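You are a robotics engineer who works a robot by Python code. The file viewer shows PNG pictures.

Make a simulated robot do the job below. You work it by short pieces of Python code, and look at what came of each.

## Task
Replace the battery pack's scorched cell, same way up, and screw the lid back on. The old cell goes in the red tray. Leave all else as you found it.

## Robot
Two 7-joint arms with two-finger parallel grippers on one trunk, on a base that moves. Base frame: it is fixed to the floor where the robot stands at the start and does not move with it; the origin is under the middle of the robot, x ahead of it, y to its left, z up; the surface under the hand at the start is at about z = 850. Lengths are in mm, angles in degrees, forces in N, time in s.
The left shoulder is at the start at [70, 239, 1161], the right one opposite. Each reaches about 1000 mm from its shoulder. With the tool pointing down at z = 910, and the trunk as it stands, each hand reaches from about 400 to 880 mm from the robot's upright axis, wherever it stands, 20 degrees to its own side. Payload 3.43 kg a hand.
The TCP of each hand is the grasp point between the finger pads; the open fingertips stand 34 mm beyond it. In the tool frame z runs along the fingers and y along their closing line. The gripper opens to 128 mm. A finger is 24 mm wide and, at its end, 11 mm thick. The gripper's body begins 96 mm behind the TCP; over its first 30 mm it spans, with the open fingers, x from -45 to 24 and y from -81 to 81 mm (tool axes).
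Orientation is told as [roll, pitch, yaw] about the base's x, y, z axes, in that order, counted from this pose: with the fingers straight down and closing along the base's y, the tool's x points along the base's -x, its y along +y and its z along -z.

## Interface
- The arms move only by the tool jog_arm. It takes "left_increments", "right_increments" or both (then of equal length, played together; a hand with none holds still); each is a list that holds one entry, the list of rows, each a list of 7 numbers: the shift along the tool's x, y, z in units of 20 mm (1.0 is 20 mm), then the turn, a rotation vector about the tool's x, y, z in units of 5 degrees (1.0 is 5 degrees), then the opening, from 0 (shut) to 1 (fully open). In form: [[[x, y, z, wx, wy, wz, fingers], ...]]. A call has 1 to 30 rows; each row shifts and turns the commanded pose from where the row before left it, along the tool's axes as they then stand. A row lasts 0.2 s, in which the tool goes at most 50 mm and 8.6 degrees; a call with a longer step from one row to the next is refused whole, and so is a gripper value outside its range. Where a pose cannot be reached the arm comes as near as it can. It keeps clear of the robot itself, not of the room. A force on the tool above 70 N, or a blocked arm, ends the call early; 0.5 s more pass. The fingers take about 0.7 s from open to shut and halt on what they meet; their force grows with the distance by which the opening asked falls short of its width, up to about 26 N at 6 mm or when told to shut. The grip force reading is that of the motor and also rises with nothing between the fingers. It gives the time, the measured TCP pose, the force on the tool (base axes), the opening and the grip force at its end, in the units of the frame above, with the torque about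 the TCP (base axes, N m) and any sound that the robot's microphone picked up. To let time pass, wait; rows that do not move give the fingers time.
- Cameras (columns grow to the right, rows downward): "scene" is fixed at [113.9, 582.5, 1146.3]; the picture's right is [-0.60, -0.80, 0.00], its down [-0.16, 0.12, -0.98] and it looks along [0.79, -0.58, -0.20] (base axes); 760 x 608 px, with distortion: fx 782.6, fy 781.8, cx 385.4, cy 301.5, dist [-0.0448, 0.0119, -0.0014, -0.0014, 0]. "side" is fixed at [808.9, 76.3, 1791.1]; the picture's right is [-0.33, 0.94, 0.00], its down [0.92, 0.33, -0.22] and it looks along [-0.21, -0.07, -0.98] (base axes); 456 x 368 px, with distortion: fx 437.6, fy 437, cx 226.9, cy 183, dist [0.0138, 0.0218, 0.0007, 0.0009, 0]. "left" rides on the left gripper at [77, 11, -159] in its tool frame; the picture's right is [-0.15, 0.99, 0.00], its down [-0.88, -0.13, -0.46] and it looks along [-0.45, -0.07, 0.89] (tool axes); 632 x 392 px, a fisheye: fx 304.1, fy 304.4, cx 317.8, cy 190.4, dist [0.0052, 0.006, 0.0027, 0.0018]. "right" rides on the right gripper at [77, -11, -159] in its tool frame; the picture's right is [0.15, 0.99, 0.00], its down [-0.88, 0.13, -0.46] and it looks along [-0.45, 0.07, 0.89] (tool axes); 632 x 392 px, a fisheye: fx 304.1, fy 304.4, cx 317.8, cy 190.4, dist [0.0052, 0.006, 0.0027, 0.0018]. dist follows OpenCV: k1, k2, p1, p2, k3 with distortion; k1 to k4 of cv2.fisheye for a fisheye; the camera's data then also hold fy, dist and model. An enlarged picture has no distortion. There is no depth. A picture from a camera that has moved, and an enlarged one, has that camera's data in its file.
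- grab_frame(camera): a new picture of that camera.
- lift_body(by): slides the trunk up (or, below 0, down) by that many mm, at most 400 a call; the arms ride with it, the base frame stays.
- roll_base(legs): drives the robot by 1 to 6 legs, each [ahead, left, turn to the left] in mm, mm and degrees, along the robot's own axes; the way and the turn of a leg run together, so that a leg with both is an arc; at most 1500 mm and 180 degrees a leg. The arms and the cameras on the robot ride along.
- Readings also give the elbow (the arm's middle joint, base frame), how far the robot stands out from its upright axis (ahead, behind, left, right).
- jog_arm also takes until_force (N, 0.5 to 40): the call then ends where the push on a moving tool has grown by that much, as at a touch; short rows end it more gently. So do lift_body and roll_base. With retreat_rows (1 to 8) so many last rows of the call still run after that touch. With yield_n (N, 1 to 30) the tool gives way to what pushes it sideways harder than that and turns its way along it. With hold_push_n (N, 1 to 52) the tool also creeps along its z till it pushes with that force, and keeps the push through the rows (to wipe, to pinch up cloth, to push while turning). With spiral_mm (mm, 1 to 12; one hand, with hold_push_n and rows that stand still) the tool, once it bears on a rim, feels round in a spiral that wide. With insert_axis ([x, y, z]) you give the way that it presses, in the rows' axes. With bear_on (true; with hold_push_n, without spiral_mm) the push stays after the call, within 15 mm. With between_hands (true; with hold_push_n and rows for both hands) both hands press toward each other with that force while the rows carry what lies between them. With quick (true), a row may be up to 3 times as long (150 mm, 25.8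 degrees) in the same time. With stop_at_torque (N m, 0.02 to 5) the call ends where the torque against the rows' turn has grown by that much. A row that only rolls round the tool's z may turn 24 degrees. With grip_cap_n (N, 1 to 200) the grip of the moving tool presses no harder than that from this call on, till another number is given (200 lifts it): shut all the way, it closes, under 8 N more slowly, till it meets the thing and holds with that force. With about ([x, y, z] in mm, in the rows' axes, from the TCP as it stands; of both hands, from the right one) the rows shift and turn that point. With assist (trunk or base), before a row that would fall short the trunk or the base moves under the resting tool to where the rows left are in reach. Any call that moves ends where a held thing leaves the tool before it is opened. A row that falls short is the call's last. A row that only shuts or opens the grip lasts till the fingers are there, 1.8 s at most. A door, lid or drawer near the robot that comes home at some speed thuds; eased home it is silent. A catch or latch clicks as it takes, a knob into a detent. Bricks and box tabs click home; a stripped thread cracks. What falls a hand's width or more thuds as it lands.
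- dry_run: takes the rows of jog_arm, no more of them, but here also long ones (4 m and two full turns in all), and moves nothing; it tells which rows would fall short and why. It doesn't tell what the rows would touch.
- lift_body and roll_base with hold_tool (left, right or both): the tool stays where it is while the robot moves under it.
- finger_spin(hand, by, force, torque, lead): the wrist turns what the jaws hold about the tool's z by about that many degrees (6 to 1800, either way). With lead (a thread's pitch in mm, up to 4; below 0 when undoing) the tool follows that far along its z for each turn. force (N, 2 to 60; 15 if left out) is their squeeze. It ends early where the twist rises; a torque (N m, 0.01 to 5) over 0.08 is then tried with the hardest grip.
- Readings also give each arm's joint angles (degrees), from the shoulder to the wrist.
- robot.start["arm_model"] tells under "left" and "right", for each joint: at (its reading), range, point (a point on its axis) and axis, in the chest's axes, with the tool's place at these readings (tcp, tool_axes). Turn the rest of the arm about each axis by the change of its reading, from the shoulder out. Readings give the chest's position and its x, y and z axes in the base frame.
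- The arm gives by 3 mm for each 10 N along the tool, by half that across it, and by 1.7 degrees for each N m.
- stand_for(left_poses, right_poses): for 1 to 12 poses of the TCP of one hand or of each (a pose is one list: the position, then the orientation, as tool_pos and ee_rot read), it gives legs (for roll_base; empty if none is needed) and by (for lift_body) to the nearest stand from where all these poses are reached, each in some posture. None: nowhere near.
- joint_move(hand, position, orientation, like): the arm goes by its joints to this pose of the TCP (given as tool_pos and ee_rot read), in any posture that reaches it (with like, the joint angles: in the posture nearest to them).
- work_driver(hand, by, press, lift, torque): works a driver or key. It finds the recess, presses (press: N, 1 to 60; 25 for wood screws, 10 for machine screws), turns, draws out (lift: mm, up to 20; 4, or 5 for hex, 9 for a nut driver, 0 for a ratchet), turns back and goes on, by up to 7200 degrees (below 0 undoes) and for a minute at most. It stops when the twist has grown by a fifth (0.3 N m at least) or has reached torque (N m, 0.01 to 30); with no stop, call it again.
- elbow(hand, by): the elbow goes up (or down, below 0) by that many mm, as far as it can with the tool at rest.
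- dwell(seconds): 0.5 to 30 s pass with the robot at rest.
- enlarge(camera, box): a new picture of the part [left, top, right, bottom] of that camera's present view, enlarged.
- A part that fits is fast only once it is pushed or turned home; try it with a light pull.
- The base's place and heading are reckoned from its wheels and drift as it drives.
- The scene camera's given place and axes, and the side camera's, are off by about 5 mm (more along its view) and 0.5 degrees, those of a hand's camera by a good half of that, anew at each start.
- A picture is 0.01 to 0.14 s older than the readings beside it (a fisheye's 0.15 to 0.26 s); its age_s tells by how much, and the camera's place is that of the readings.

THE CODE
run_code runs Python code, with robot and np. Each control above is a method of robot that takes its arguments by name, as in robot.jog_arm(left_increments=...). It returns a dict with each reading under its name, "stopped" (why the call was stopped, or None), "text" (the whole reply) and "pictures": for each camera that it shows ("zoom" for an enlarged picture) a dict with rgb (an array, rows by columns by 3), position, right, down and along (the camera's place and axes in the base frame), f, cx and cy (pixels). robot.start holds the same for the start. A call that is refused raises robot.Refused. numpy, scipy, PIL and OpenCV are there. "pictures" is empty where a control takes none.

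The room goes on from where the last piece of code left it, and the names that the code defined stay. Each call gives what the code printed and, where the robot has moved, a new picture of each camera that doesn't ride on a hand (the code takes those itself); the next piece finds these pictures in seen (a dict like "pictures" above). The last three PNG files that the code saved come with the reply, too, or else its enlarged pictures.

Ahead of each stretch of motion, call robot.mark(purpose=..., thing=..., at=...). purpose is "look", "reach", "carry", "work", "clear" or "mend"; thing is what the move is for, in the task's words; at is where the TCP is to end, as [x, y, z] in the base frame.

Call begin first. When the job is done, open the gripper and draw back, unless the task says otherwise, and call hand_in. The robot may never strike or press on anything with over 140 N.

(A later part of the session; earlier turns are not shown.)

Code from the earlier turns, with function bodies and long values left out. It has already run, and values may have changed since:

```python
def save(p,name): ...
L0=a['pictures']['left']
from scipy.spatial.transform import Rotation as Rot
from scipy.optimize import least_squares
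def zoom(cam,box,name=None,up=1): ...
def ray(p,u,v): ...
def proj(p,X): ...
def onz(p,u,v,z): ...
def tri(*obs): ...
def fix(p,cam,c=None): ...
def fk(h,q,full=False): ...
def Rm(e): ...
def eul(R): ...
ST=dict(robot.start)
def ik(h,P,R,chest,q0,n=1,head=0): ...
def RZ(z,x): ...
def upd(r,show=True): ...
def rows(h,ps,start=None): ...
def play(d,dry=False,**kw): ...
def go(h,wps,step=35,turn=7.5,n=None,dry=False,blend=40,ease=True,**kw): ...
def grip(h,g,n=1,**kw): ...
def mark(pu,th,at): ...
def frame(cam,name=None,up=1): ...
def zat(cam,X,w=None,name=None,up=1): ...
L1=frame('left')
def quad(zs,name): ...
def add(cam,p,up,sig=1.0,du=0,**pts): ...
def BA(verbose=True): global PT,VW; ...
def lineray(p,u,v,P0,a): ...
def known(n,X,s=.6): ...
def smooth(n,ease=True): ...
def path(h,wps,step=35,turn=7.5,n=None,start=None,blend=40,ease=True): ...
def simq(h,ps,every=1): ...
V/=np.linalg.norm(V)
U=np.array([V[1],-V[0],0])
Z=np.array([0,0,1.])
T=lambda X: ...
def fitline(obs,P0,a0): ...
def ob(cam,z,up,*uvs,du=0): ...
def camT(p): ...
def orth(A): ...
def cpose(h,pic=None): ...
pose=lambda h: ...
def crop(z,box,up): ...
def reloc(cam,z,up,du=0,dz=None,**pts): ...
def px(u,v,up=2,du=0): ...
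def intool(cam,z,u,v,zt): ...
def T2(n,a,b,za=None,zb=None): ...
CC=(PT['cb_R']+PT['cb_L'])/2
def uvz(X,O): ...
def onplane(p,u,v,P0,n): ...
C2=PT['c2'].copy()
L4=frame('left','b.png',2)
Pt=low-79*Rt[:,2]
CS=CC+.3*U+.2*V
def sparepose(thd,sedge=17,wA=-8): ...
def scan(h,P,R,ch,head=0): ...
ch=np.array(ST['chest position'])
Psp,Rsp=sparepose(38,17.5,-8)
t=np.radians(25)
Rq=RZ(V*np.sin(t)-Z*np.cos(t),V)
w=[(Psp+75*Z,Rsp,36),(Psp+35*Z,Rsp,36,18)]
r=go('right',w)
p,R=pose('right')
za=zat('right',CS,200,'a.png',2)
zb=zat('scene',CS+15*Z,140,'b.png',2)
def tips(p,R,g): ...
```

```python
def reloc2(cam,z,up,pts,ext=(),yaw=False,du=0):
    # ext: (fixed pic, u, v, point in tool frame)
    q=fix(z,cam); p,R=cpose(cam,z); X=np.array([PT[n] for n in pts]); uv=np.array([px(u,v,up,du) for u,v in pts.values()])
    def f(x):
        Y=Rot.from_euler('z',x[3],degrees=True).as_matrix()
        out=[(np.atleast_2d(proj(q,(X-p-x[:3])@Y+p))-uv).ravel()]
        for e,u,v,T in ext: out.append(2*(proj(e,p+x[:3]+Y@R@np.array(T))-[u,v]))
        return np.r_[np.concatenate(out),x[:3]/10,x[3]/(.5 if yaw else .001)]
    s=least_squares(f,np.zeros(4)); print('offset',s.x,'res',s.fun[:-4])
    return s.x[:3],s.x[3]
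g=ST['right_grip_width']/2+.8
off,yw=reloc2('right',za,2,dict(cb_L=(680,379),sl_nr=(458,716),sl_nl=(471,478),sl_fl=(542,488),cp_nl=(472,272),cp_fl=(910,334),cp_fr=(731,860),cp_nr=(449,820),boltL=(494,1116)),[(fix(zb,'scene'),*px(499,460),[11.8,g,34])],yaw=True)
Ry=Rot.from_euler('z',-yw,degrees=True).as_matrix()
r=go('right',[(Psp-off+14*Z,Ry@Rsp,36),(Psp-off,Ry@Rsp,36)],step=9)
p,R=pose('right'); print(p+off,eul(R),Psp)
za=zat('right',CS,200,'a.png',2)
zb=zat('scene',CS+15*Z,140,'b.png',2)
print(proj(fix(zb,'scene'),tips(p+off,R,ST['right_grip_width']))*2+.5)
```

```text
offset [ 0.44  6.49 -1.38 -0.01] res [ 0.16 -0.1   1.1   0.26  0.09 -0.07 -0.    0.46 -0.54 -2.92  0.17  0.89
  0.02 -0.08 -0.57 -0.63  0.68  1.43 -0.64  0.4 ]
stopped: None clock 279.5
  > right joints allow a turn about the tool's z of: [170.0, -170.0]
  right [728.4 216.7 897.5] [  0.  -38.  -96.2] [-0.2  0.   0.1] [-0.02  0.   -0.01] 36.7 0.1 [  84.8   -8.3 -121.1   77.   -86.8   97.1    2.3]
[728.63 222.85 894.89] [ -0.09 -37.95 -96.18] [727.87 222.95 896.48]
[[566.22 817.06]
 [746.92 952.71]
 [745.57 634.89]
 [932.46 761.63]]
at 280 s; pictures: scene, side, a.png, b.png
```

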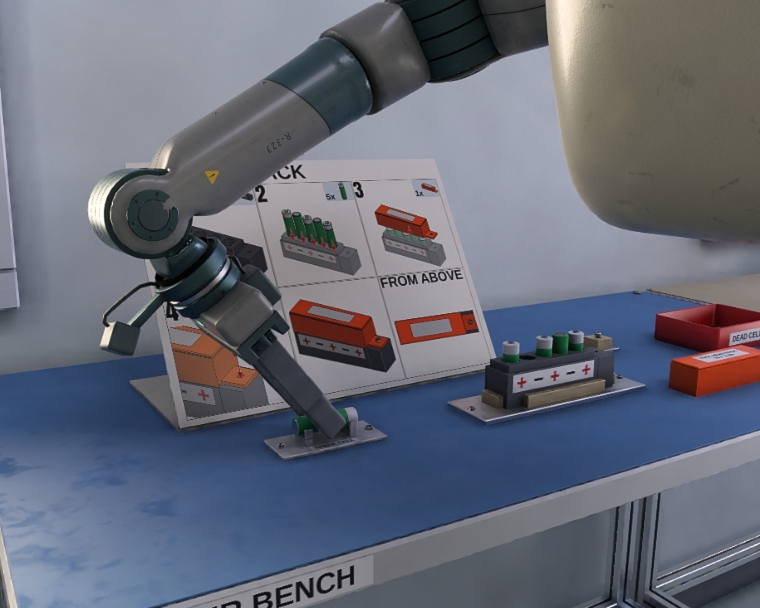

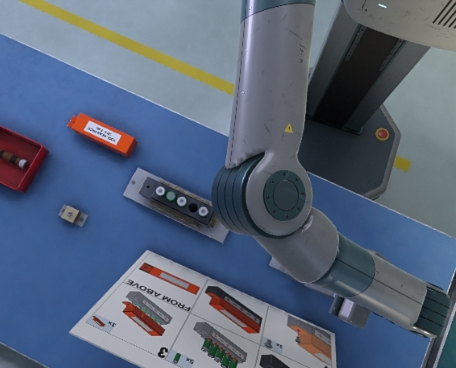

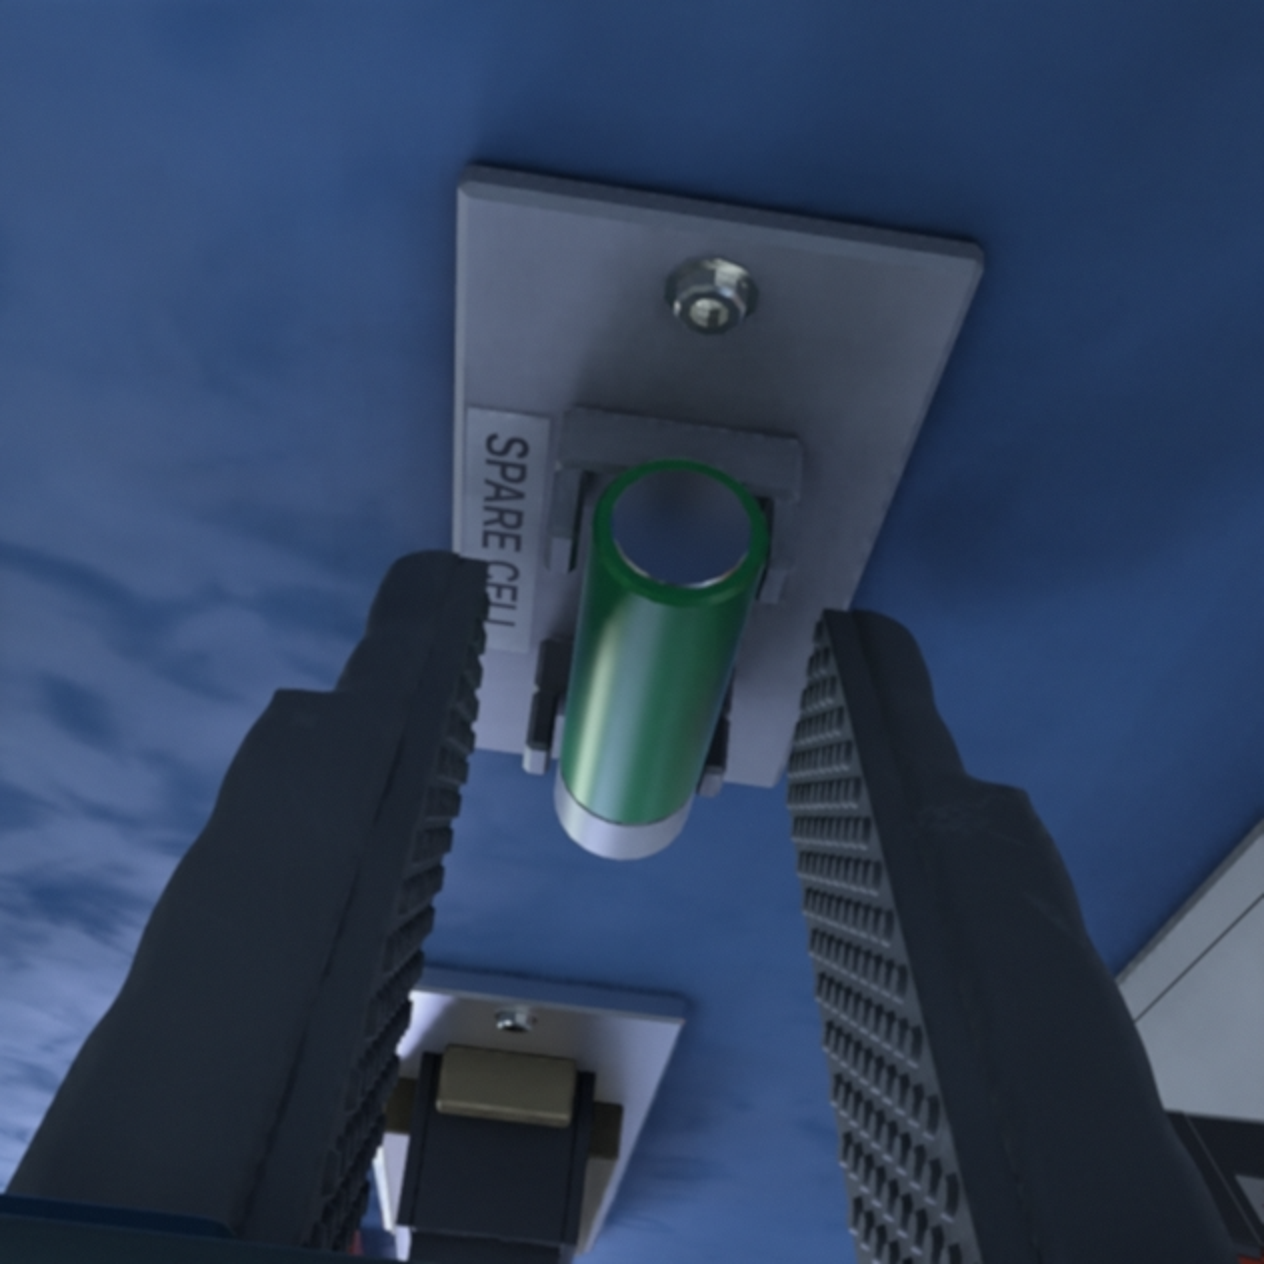

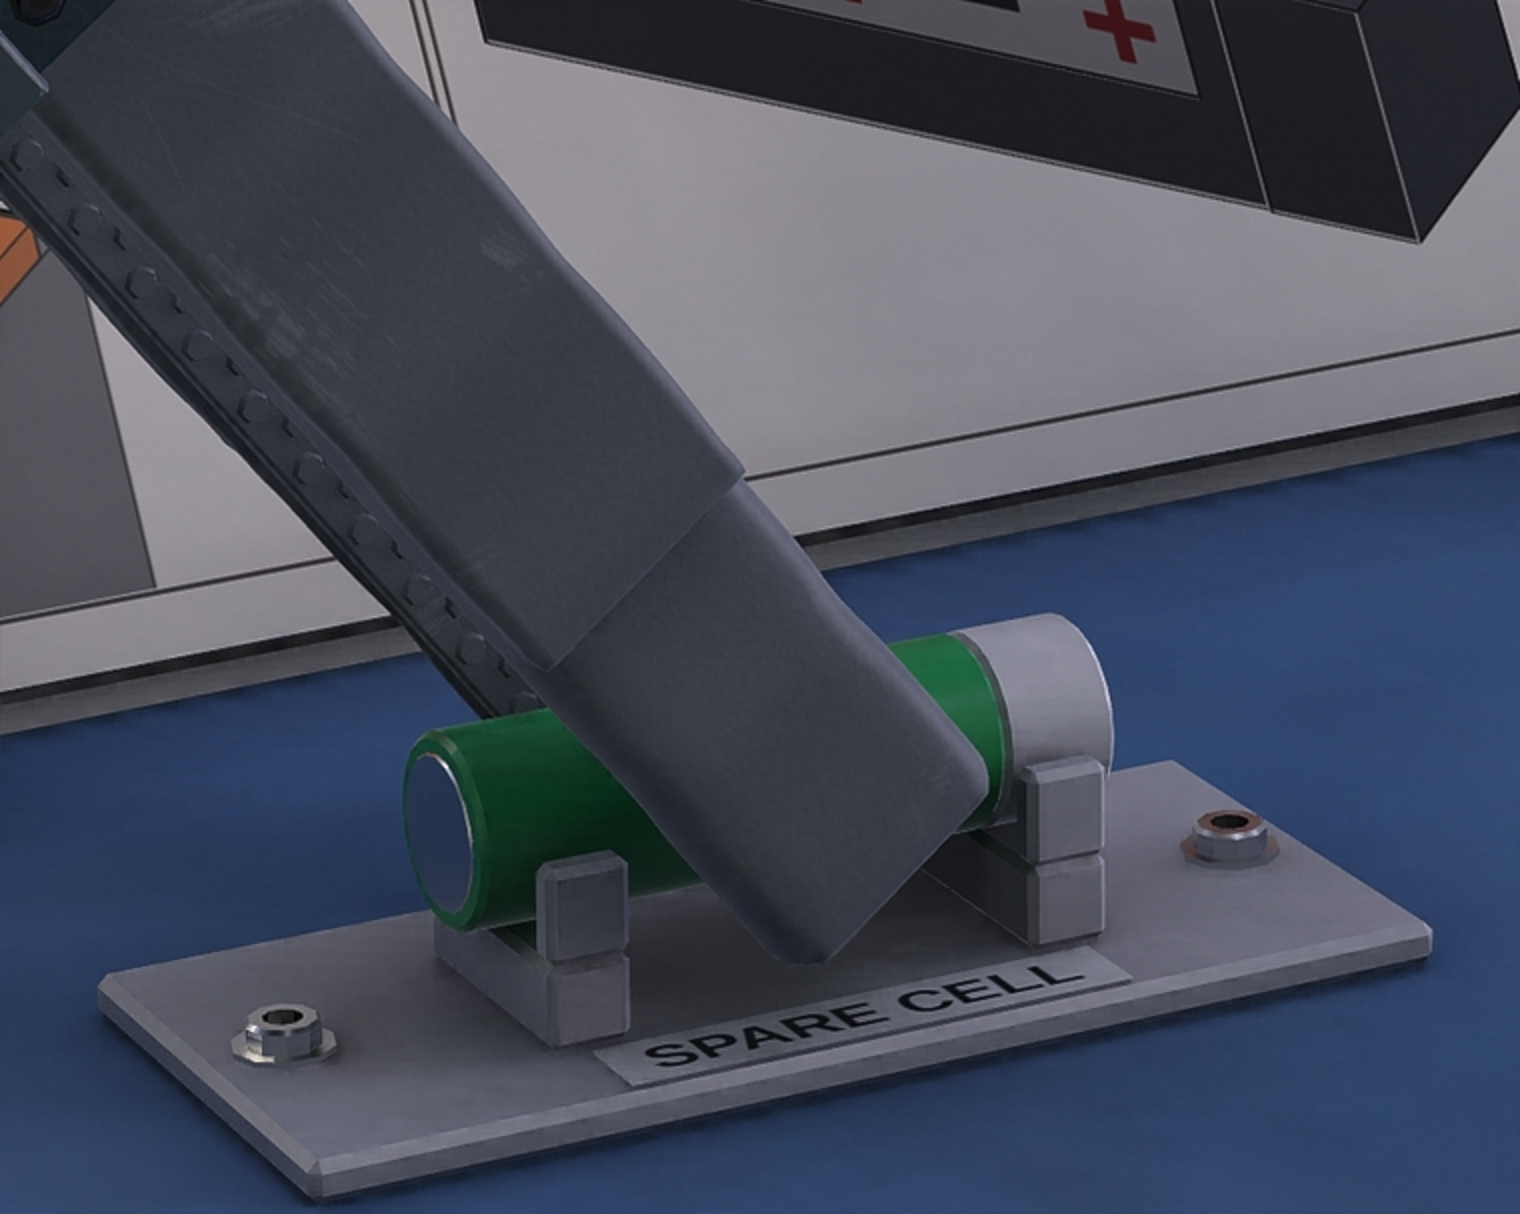

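```python
off,yw=reloc2('right',za,2,dict(cb_L=(708,313),sl_nl=(467,408),sl_fl=(549,419),cp_nl=(460,190),cp_fl=(980,268),cp_fr=(772,786),boltL=(515,1026)),[(fix(zb,'scene'),*px(783,962),[11.8,-g,34])])
pt=p+off; A=pt+R@[12,0,34]; a=uvz(A,CS); wA=a[2]-870.3; sedge=a[1]-wA*np.tan(np.radians(38)); print(a,wA,sedge)
q=fix(za,'right'); q['position']=q['position']+off
print('cell end',uvz(onplane(q,*px(681,527),CS+32.6*V,V),CS))
```

```text
offset [-0.88  3.41 -2.08  0.  ] res [ 0.75  1.68 -1.6   2.15 -0.53  2.9  -2.46 -0.75  3.36  0.51  1.84  4.22
 -0.2   5.53  1.31 -4.95]
[ -0.28   8.06 859.99] -10.305323986067606 16.10899234026093
cell end [  0.01  32.6  869.28]
at 280 s; pictures: none, as the robot has not moved
```

```python
r=play({'right':[(p+2.2*V,R,31),(p+2.2*V,R,29)]})
r=grip('right',0,grip_cap_n=18)
Psp_m,Rsp_m=pose('right'); print(Psp_m-p)
z_sp0=zoom('right',[220,60,420,260])
zb=zat('scene',CS+15*Z,140,'b.png',1)
if 15.5<r['right_grip_width']<18.6:
    mark('carry','spare cell',C2-27*V+25*Z)
    r=go('right',[(Psp_m+25*Z,None,0)],step=6,until_force=5)
    za=zoom('right',[220,60,420,260]); quad([z_sp0,za],'a.png')
    zc=zat('scene',CS+25*Z,140,'c.png',2)
```

```text
stopped: None clock 280.1
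  > right joints allow a turn about the tool's z of: [170.0, -170.0]
  right [729.3 217.1 896.6] [ -0.1 -38.1 -96.1] [ 0.1 -0.2 -0.6] [-0.03  0.01 -0.05] 31.2 0.0 [  84.7   -8.6 -121.1   76.5  -86.7   97.2    2.1]
stopped: None clock 281.5
  > left_mean force: [0.1, 0.09, -0.8]
  > right_mean force: [-0.3, 0.06, -0.11]
  > right joints allow a turn about the tool's z of: [170.0, -170.0]
  right [728.8 217.4 896.4] [ -0.1 -38.  -96. ] [-0.2  0.  -0.4] [ 0.02 -0.04  0.04] 16.6 15.4 [  84.8   -8.5 -121.    76.6  -86.7   97.2    2.1]
[0.29 1.82 0.04]
stopped: None clock 283.3
  > right joints allow a turn about the tool's z of: [170.0, -170.0]
  right [728.9 217.4 921.8] [ -0.2 -38.  -95.9] [-0.3  0.4 -0.4] [0.04 0.02 0.  ] 16.6 15.8 [  87.    -7.8 -119.6   78.9  -85.3   98.5    2.7]
at 283 s; pictures: scene, side, b.png, a.png, c.png
```

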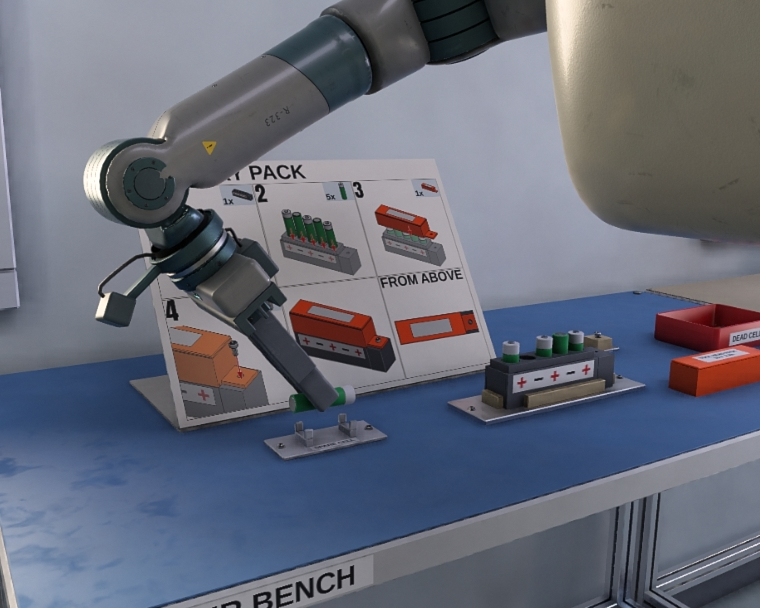

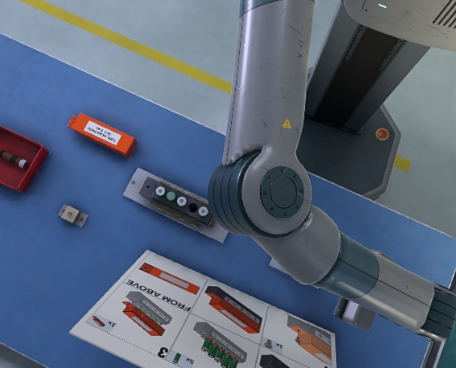

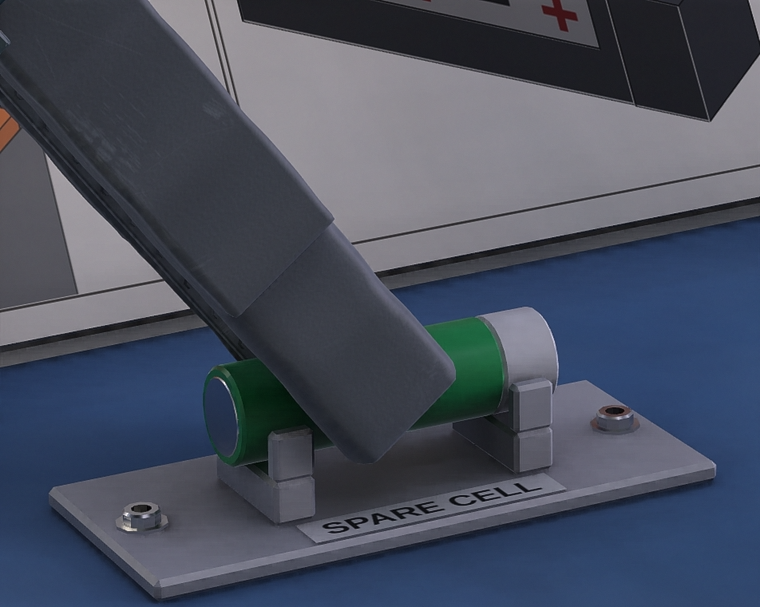

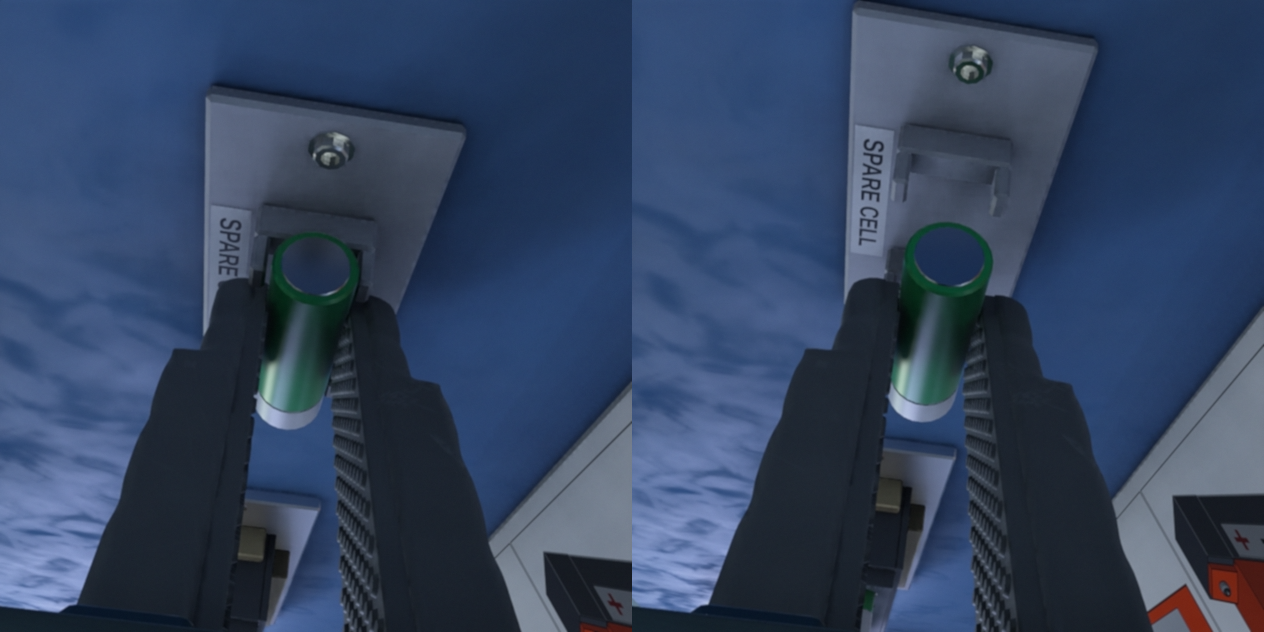

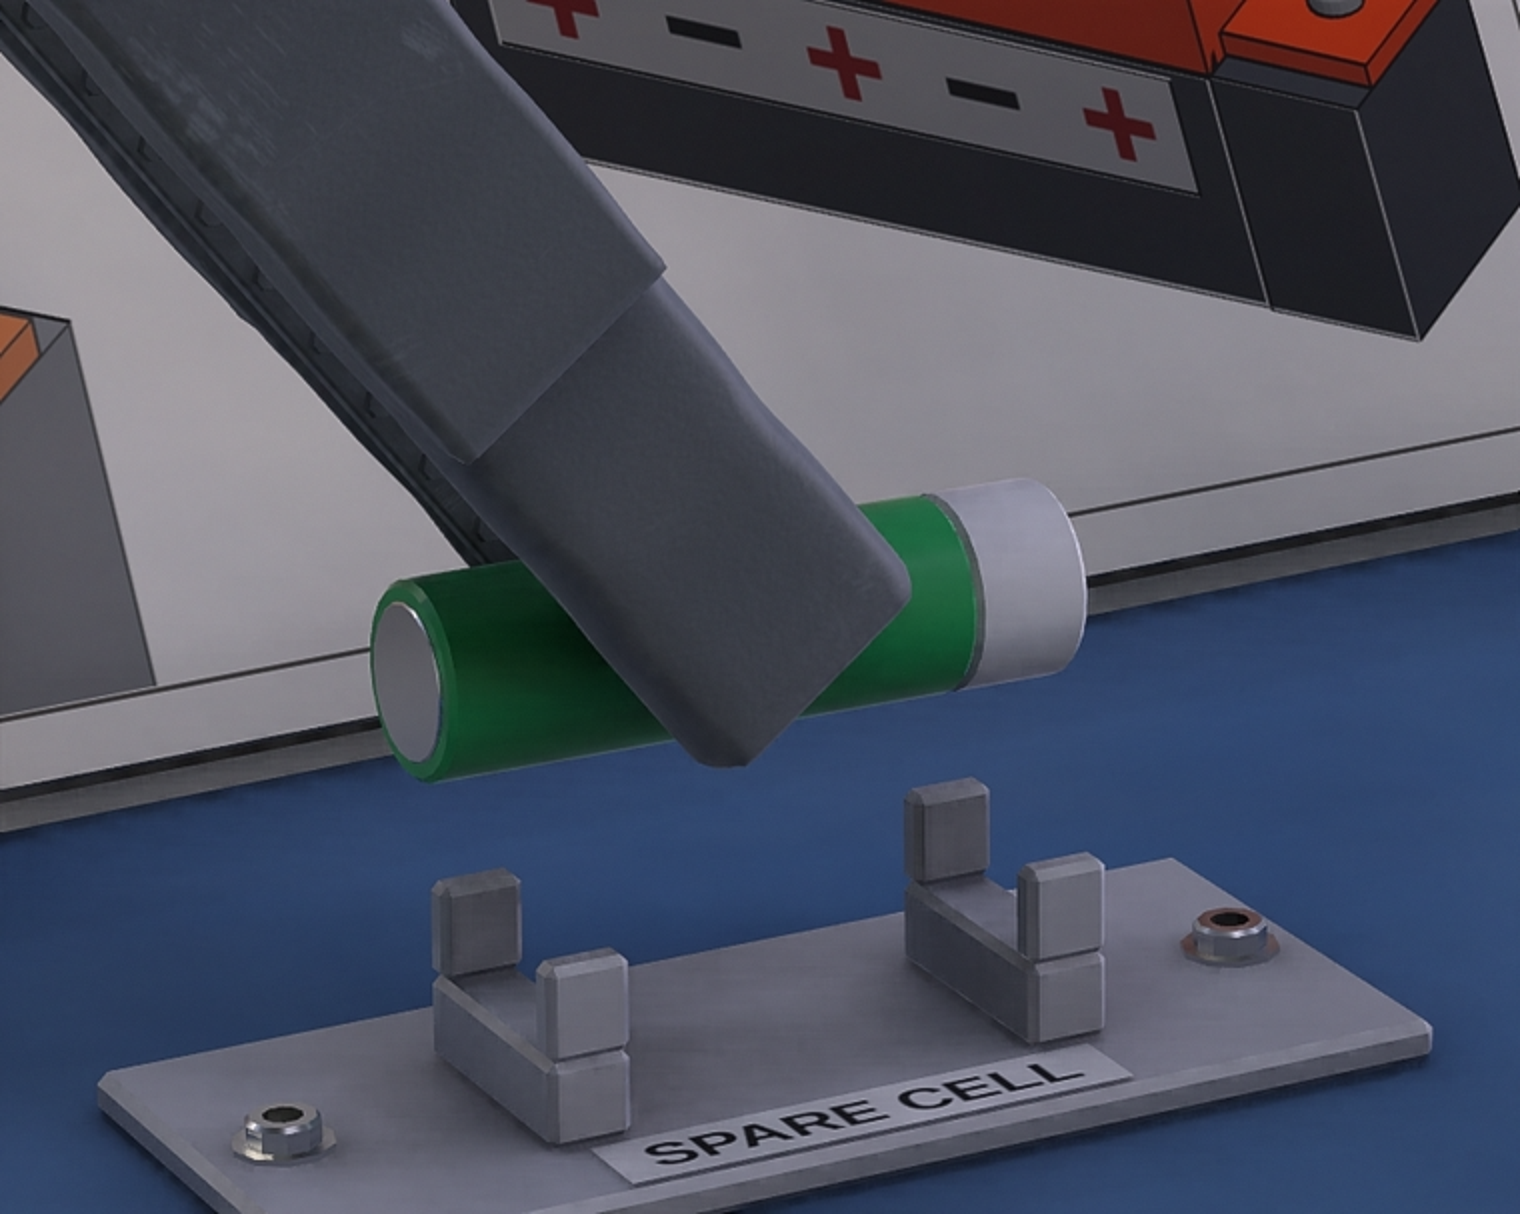

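```python
p,R=pose('right'); g=ST['right_grip_width']/2+.8
off,yw=reloc2('right',za,1,dict(cb_L=(969,73),sl_nl=(855,124),sl_fl=(895,130),sl_nr=(851,252),cp_nl=(853,12),cp_fl=(1096,50)),[(fix(zc,'scene'),*px(700,765),[11.8,-g,34])],du=632)
pt=p+off; qc=fix(zc,'scene'); qh=fix(za,'right'); qh['position']=qh['position']+off
top=onplane(qc,*px(408,680),pt,R[:,1]); print(R.T@(top-pt),proj(qh,top))
m1=(onplane(qc,*px(411,578),pt,R[:,1])+onplane(qc,*px(437,782),pt,R[:,1]))/2
m2=(onplane(qc,*px(1020,478),pt,R[:,1])+onplane(qc,*px(1050,674),pt,R[:,1]))/2
ca=R.T@(m1-m2); ca/=np.linalg.norm(ca); print(ca,np.degrees(np.arctan2(-ca[2],ca[0])))
CTOP=R.T@(top-pt); CBOT=CTOP-65*ca; print(CBOT)
th=np.arctan2(ca[0],-ca[2]); Rins=RZ(V*np.sin(th)-Z*np.cos(th),V+Z); print(Rins@ca)
POCK=np.r_[C2[:2],902.7]
Pins=lambda zb:np.r_[POCK[:2],zb]-Rins@CBOT
OFF=np.array([-.3,5,-1.7])
t=np.radians(-28); Ra=RZ(V*np.sin(t)-Z*np.cos(t),V)
w=[(p+60*Z-25*V,Ra,0,25),(Pins(958)-OFF+6*V,Rins,0),(Pins(931)-OFF,Rins,0,12)]
ps=path('right',w,turn=7)
for a,Q,g_ in ps[::2]+ps[-1:]: print((a+Q@CBOT).round(0))
r=play({'right':ps},dry=True)
```

```text
offset [-0.19  4.63 -4.13  0.  ] res [ 0.96 -1.05 -0.45  1.34 -1.11  1.42 -0.15  1.21 -0.58 -2.5   2.45 -1.77
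 -1.29  0.54]
[24.94  0.   11.82] [318.23 262.63]
[ 0.78 -0.   -0.62] 38.37542337743908
[-26.02   0.    52.18]
[-0.  0.  1.]
[723. 163. 905.]
[721. 148. 937.]
[717. 120. 945.]
[711.  86. 941.]
[706.  54. 941.]
[701.  24. 943.]
[696.  -7. 949.]
[691. -36. 955.]
[690. -47. 942.]
[689. -49. 933.]
[689. -49. 933.]
19 rows; every row is in reach
at 283 s; pictures: scene, side
```

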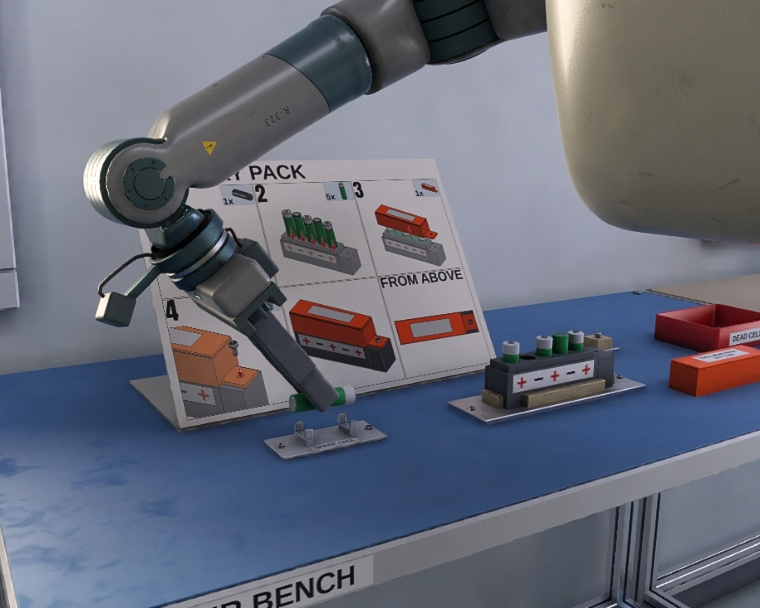

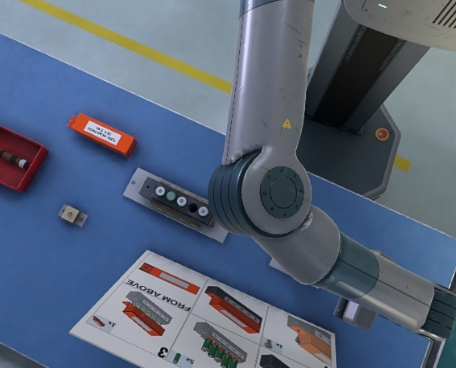

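```python
r=play({'right':ps})
p,R=pose('right'); print(p,eul(R),p+R@CBOT+OFF)
za=zat('right',C2+20*Z,200,'a.png',2)
zb=zat('scene',C2+22*Z,150,'b.png',2)
zc=zat('side',C2+22*Z,76,'c.png',3)
AXL=np.array([np.r_[C2[:2],z] for z in(902.7,931,996)])
print(proj(fix(zb,'scene'),AXL)*2+.5,proj(fix(zc,'side'),AXL)*3+1,sep='\n')
```

```text
stopped: None clock 288.0
  > right joints allow a turn about the tool's z of: [270.0, -100.0]
  right [687.1 -75.3 984.3] [  0.1  51.7 -96. ] [-0.1  0.  -0.7] [-0.04  0.05 -0.02] 16.6 15.2 [ 71.2  75.8 -96.8 111.2 -48.1  42.3 -80.1]
[685.56 -75.4  985.77] [  0.01  51.62 -96.03] [687.87 -45.79 931.28]
[[740.65 985.27]
 [751.86 738.77]
 [778.19 159.8 ]]
[[721.48 628.63]
 [700.28 585.72]
 [646.1  476.03]]
at 288 s; pictures: scene, side, a.png, b.png, c.png
```

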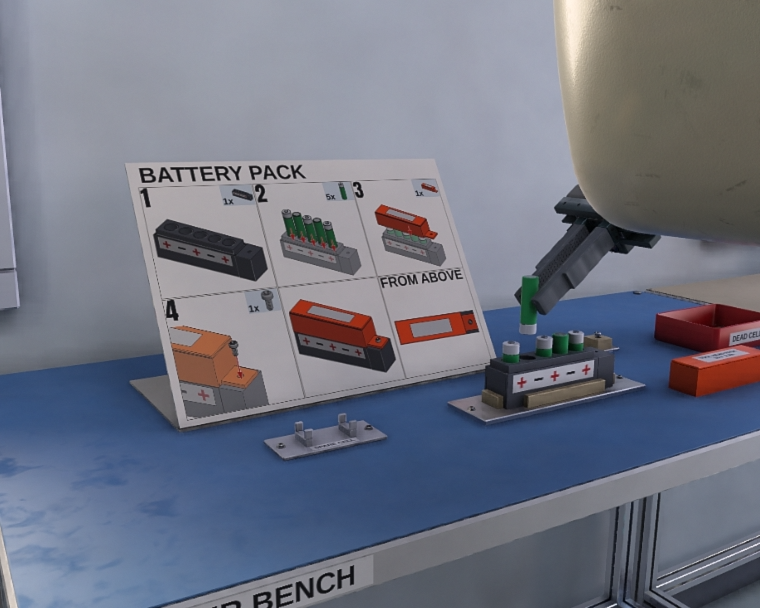

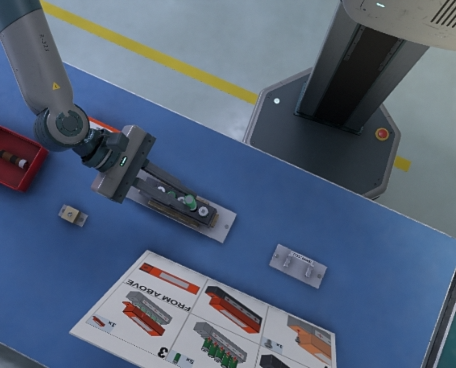

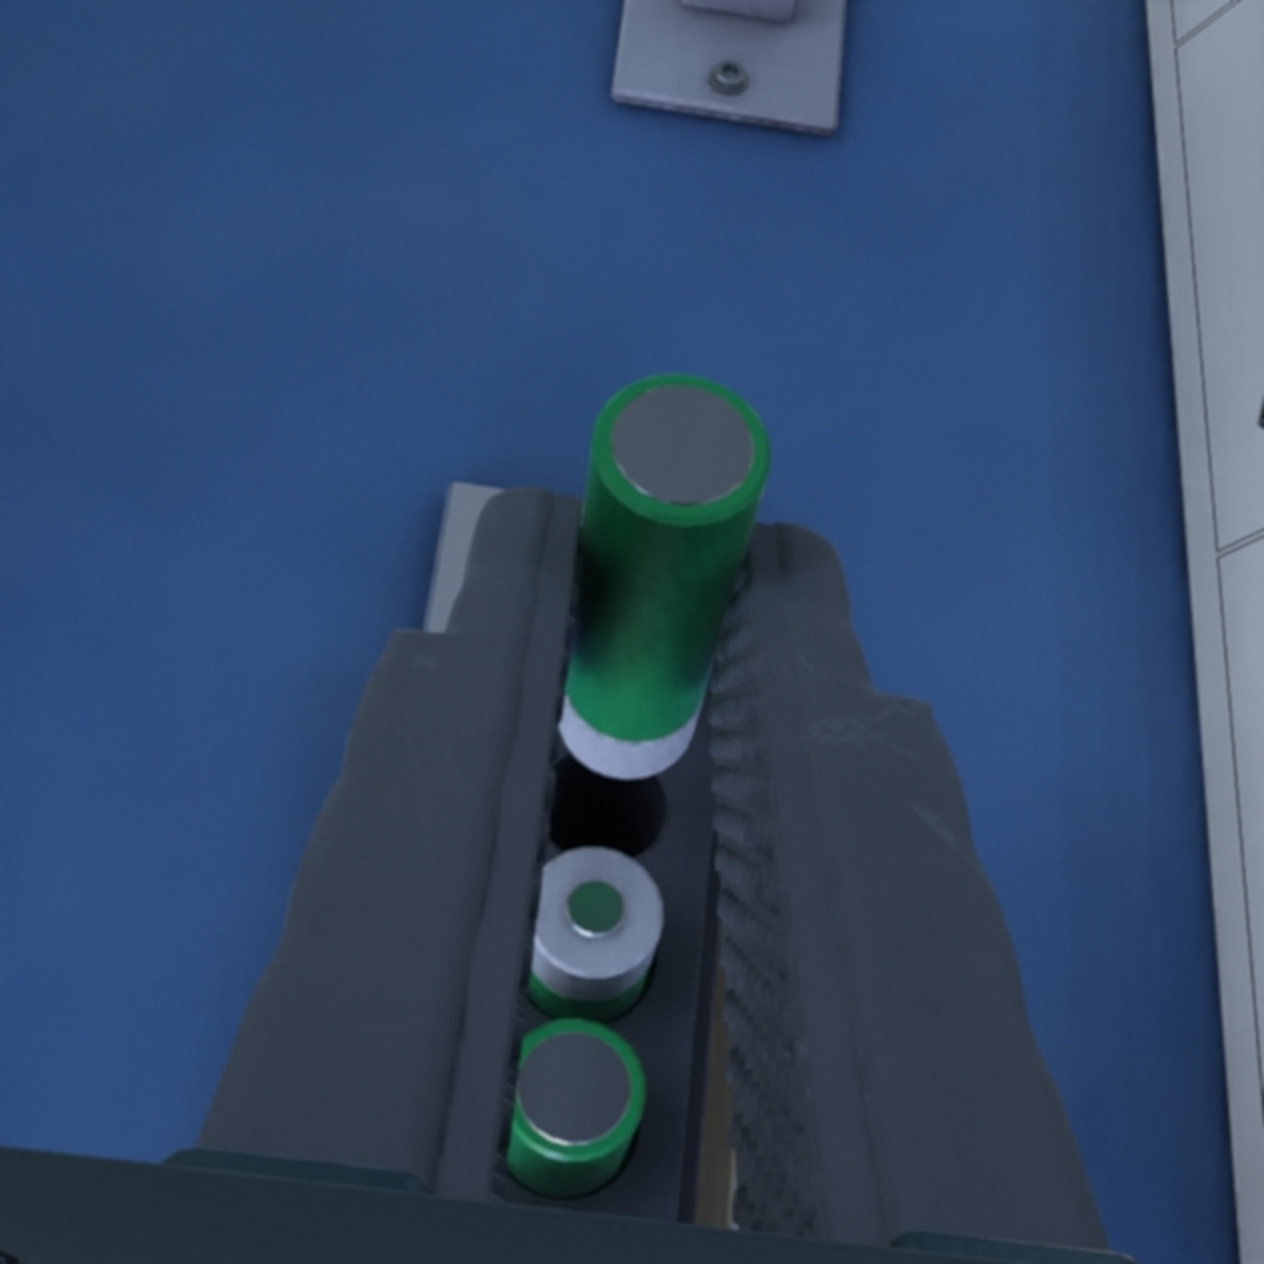

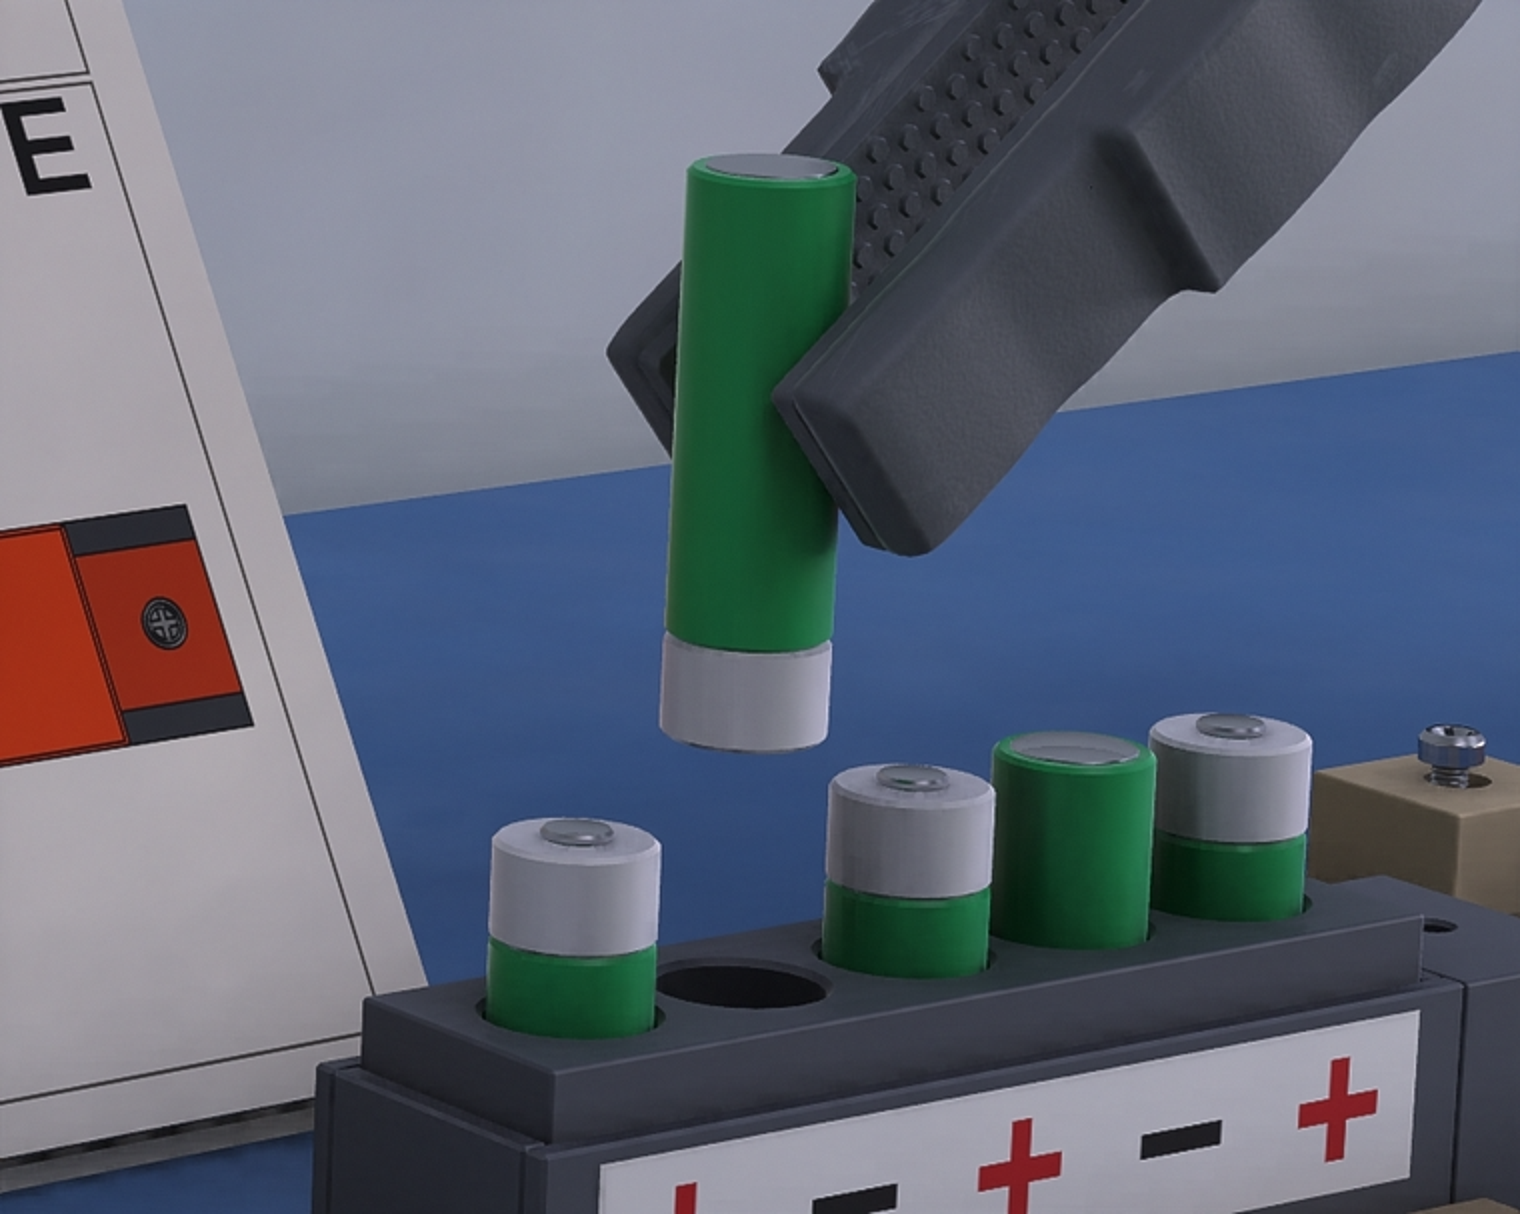

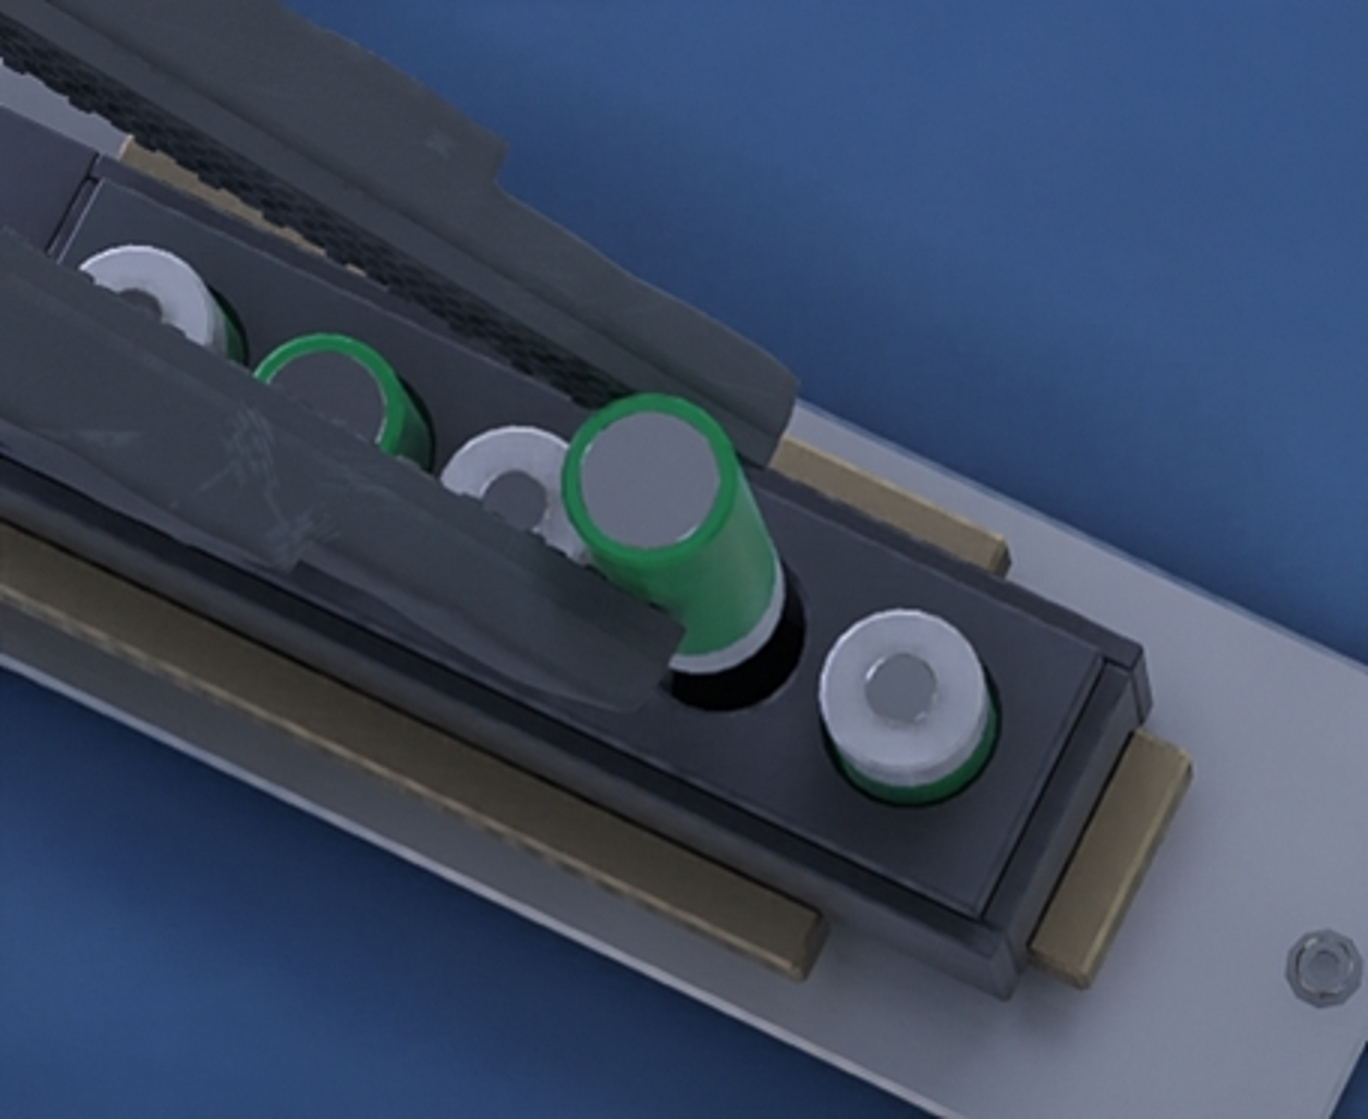

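```python
top,e=tri(*(ob('scene',zb,2,(772,166))+ob('side',zc,3,(650,481)))); print(uvz(top,C2),e)
qc=fix(zb,'scene')
bot=onplane(qc,*px(744,724),top,U); print(uvz(bot,C2))
B=onplane(qc,*px(864,545),top-9.1*U,U); A_=onplane(qc,*px(772,397),top-9.1*U,U); print('B',uvz(B,top),'A',uvz(A_,top))
b=uvz(B,top); zedge=b[2]+(19.5+b[1])*np.tan(np.radians(38.4)); print('edge over neighbour',zedge,'room',zedge-924.3)
ROOM=zedge-924.3; TOP0=top[2]
d=C2-bot; d[2]=0
r=go('right',[(p+d-26*Z,Rins,0)],step=6,until_force=3)
p1,R=pose('right'); print(p1-p,d,eul(R))
zb=zat('scene',C2+22*Z,150,'b.png',2)
zc=zat('side',C2+22*Z,76,'c.png',3)
```

```text
[  0.24   0.52 995.38] [0.1 0.1]
[  0.24   1.04 932.8 ]
B [ -9.1   -7.51 954.03] A [ -9.1   6.6 972. ]
edge over neighbour 963.5295546638444 room 39.2295546638444
stopped: None clock 289.9
  > right joints allow a turn about the tool's z of: [280.0, -90.0]
  right [687.1 -74.7 957.8] [  0.1  51.8 -95.9] [ 0.   0.2 -1.1] [-0.06  0.04  0.03] 16.6 15.4 [ 68.   74.4 -96.8 109.1 -47.1  40.8 -83.5]
[  0.54  -0.64 -26.77] [-0.35 -1.01  0.  ] [  0.03  51.65 -96.02]
at 290 s; pictures: scene, side, b.png, c.png
```

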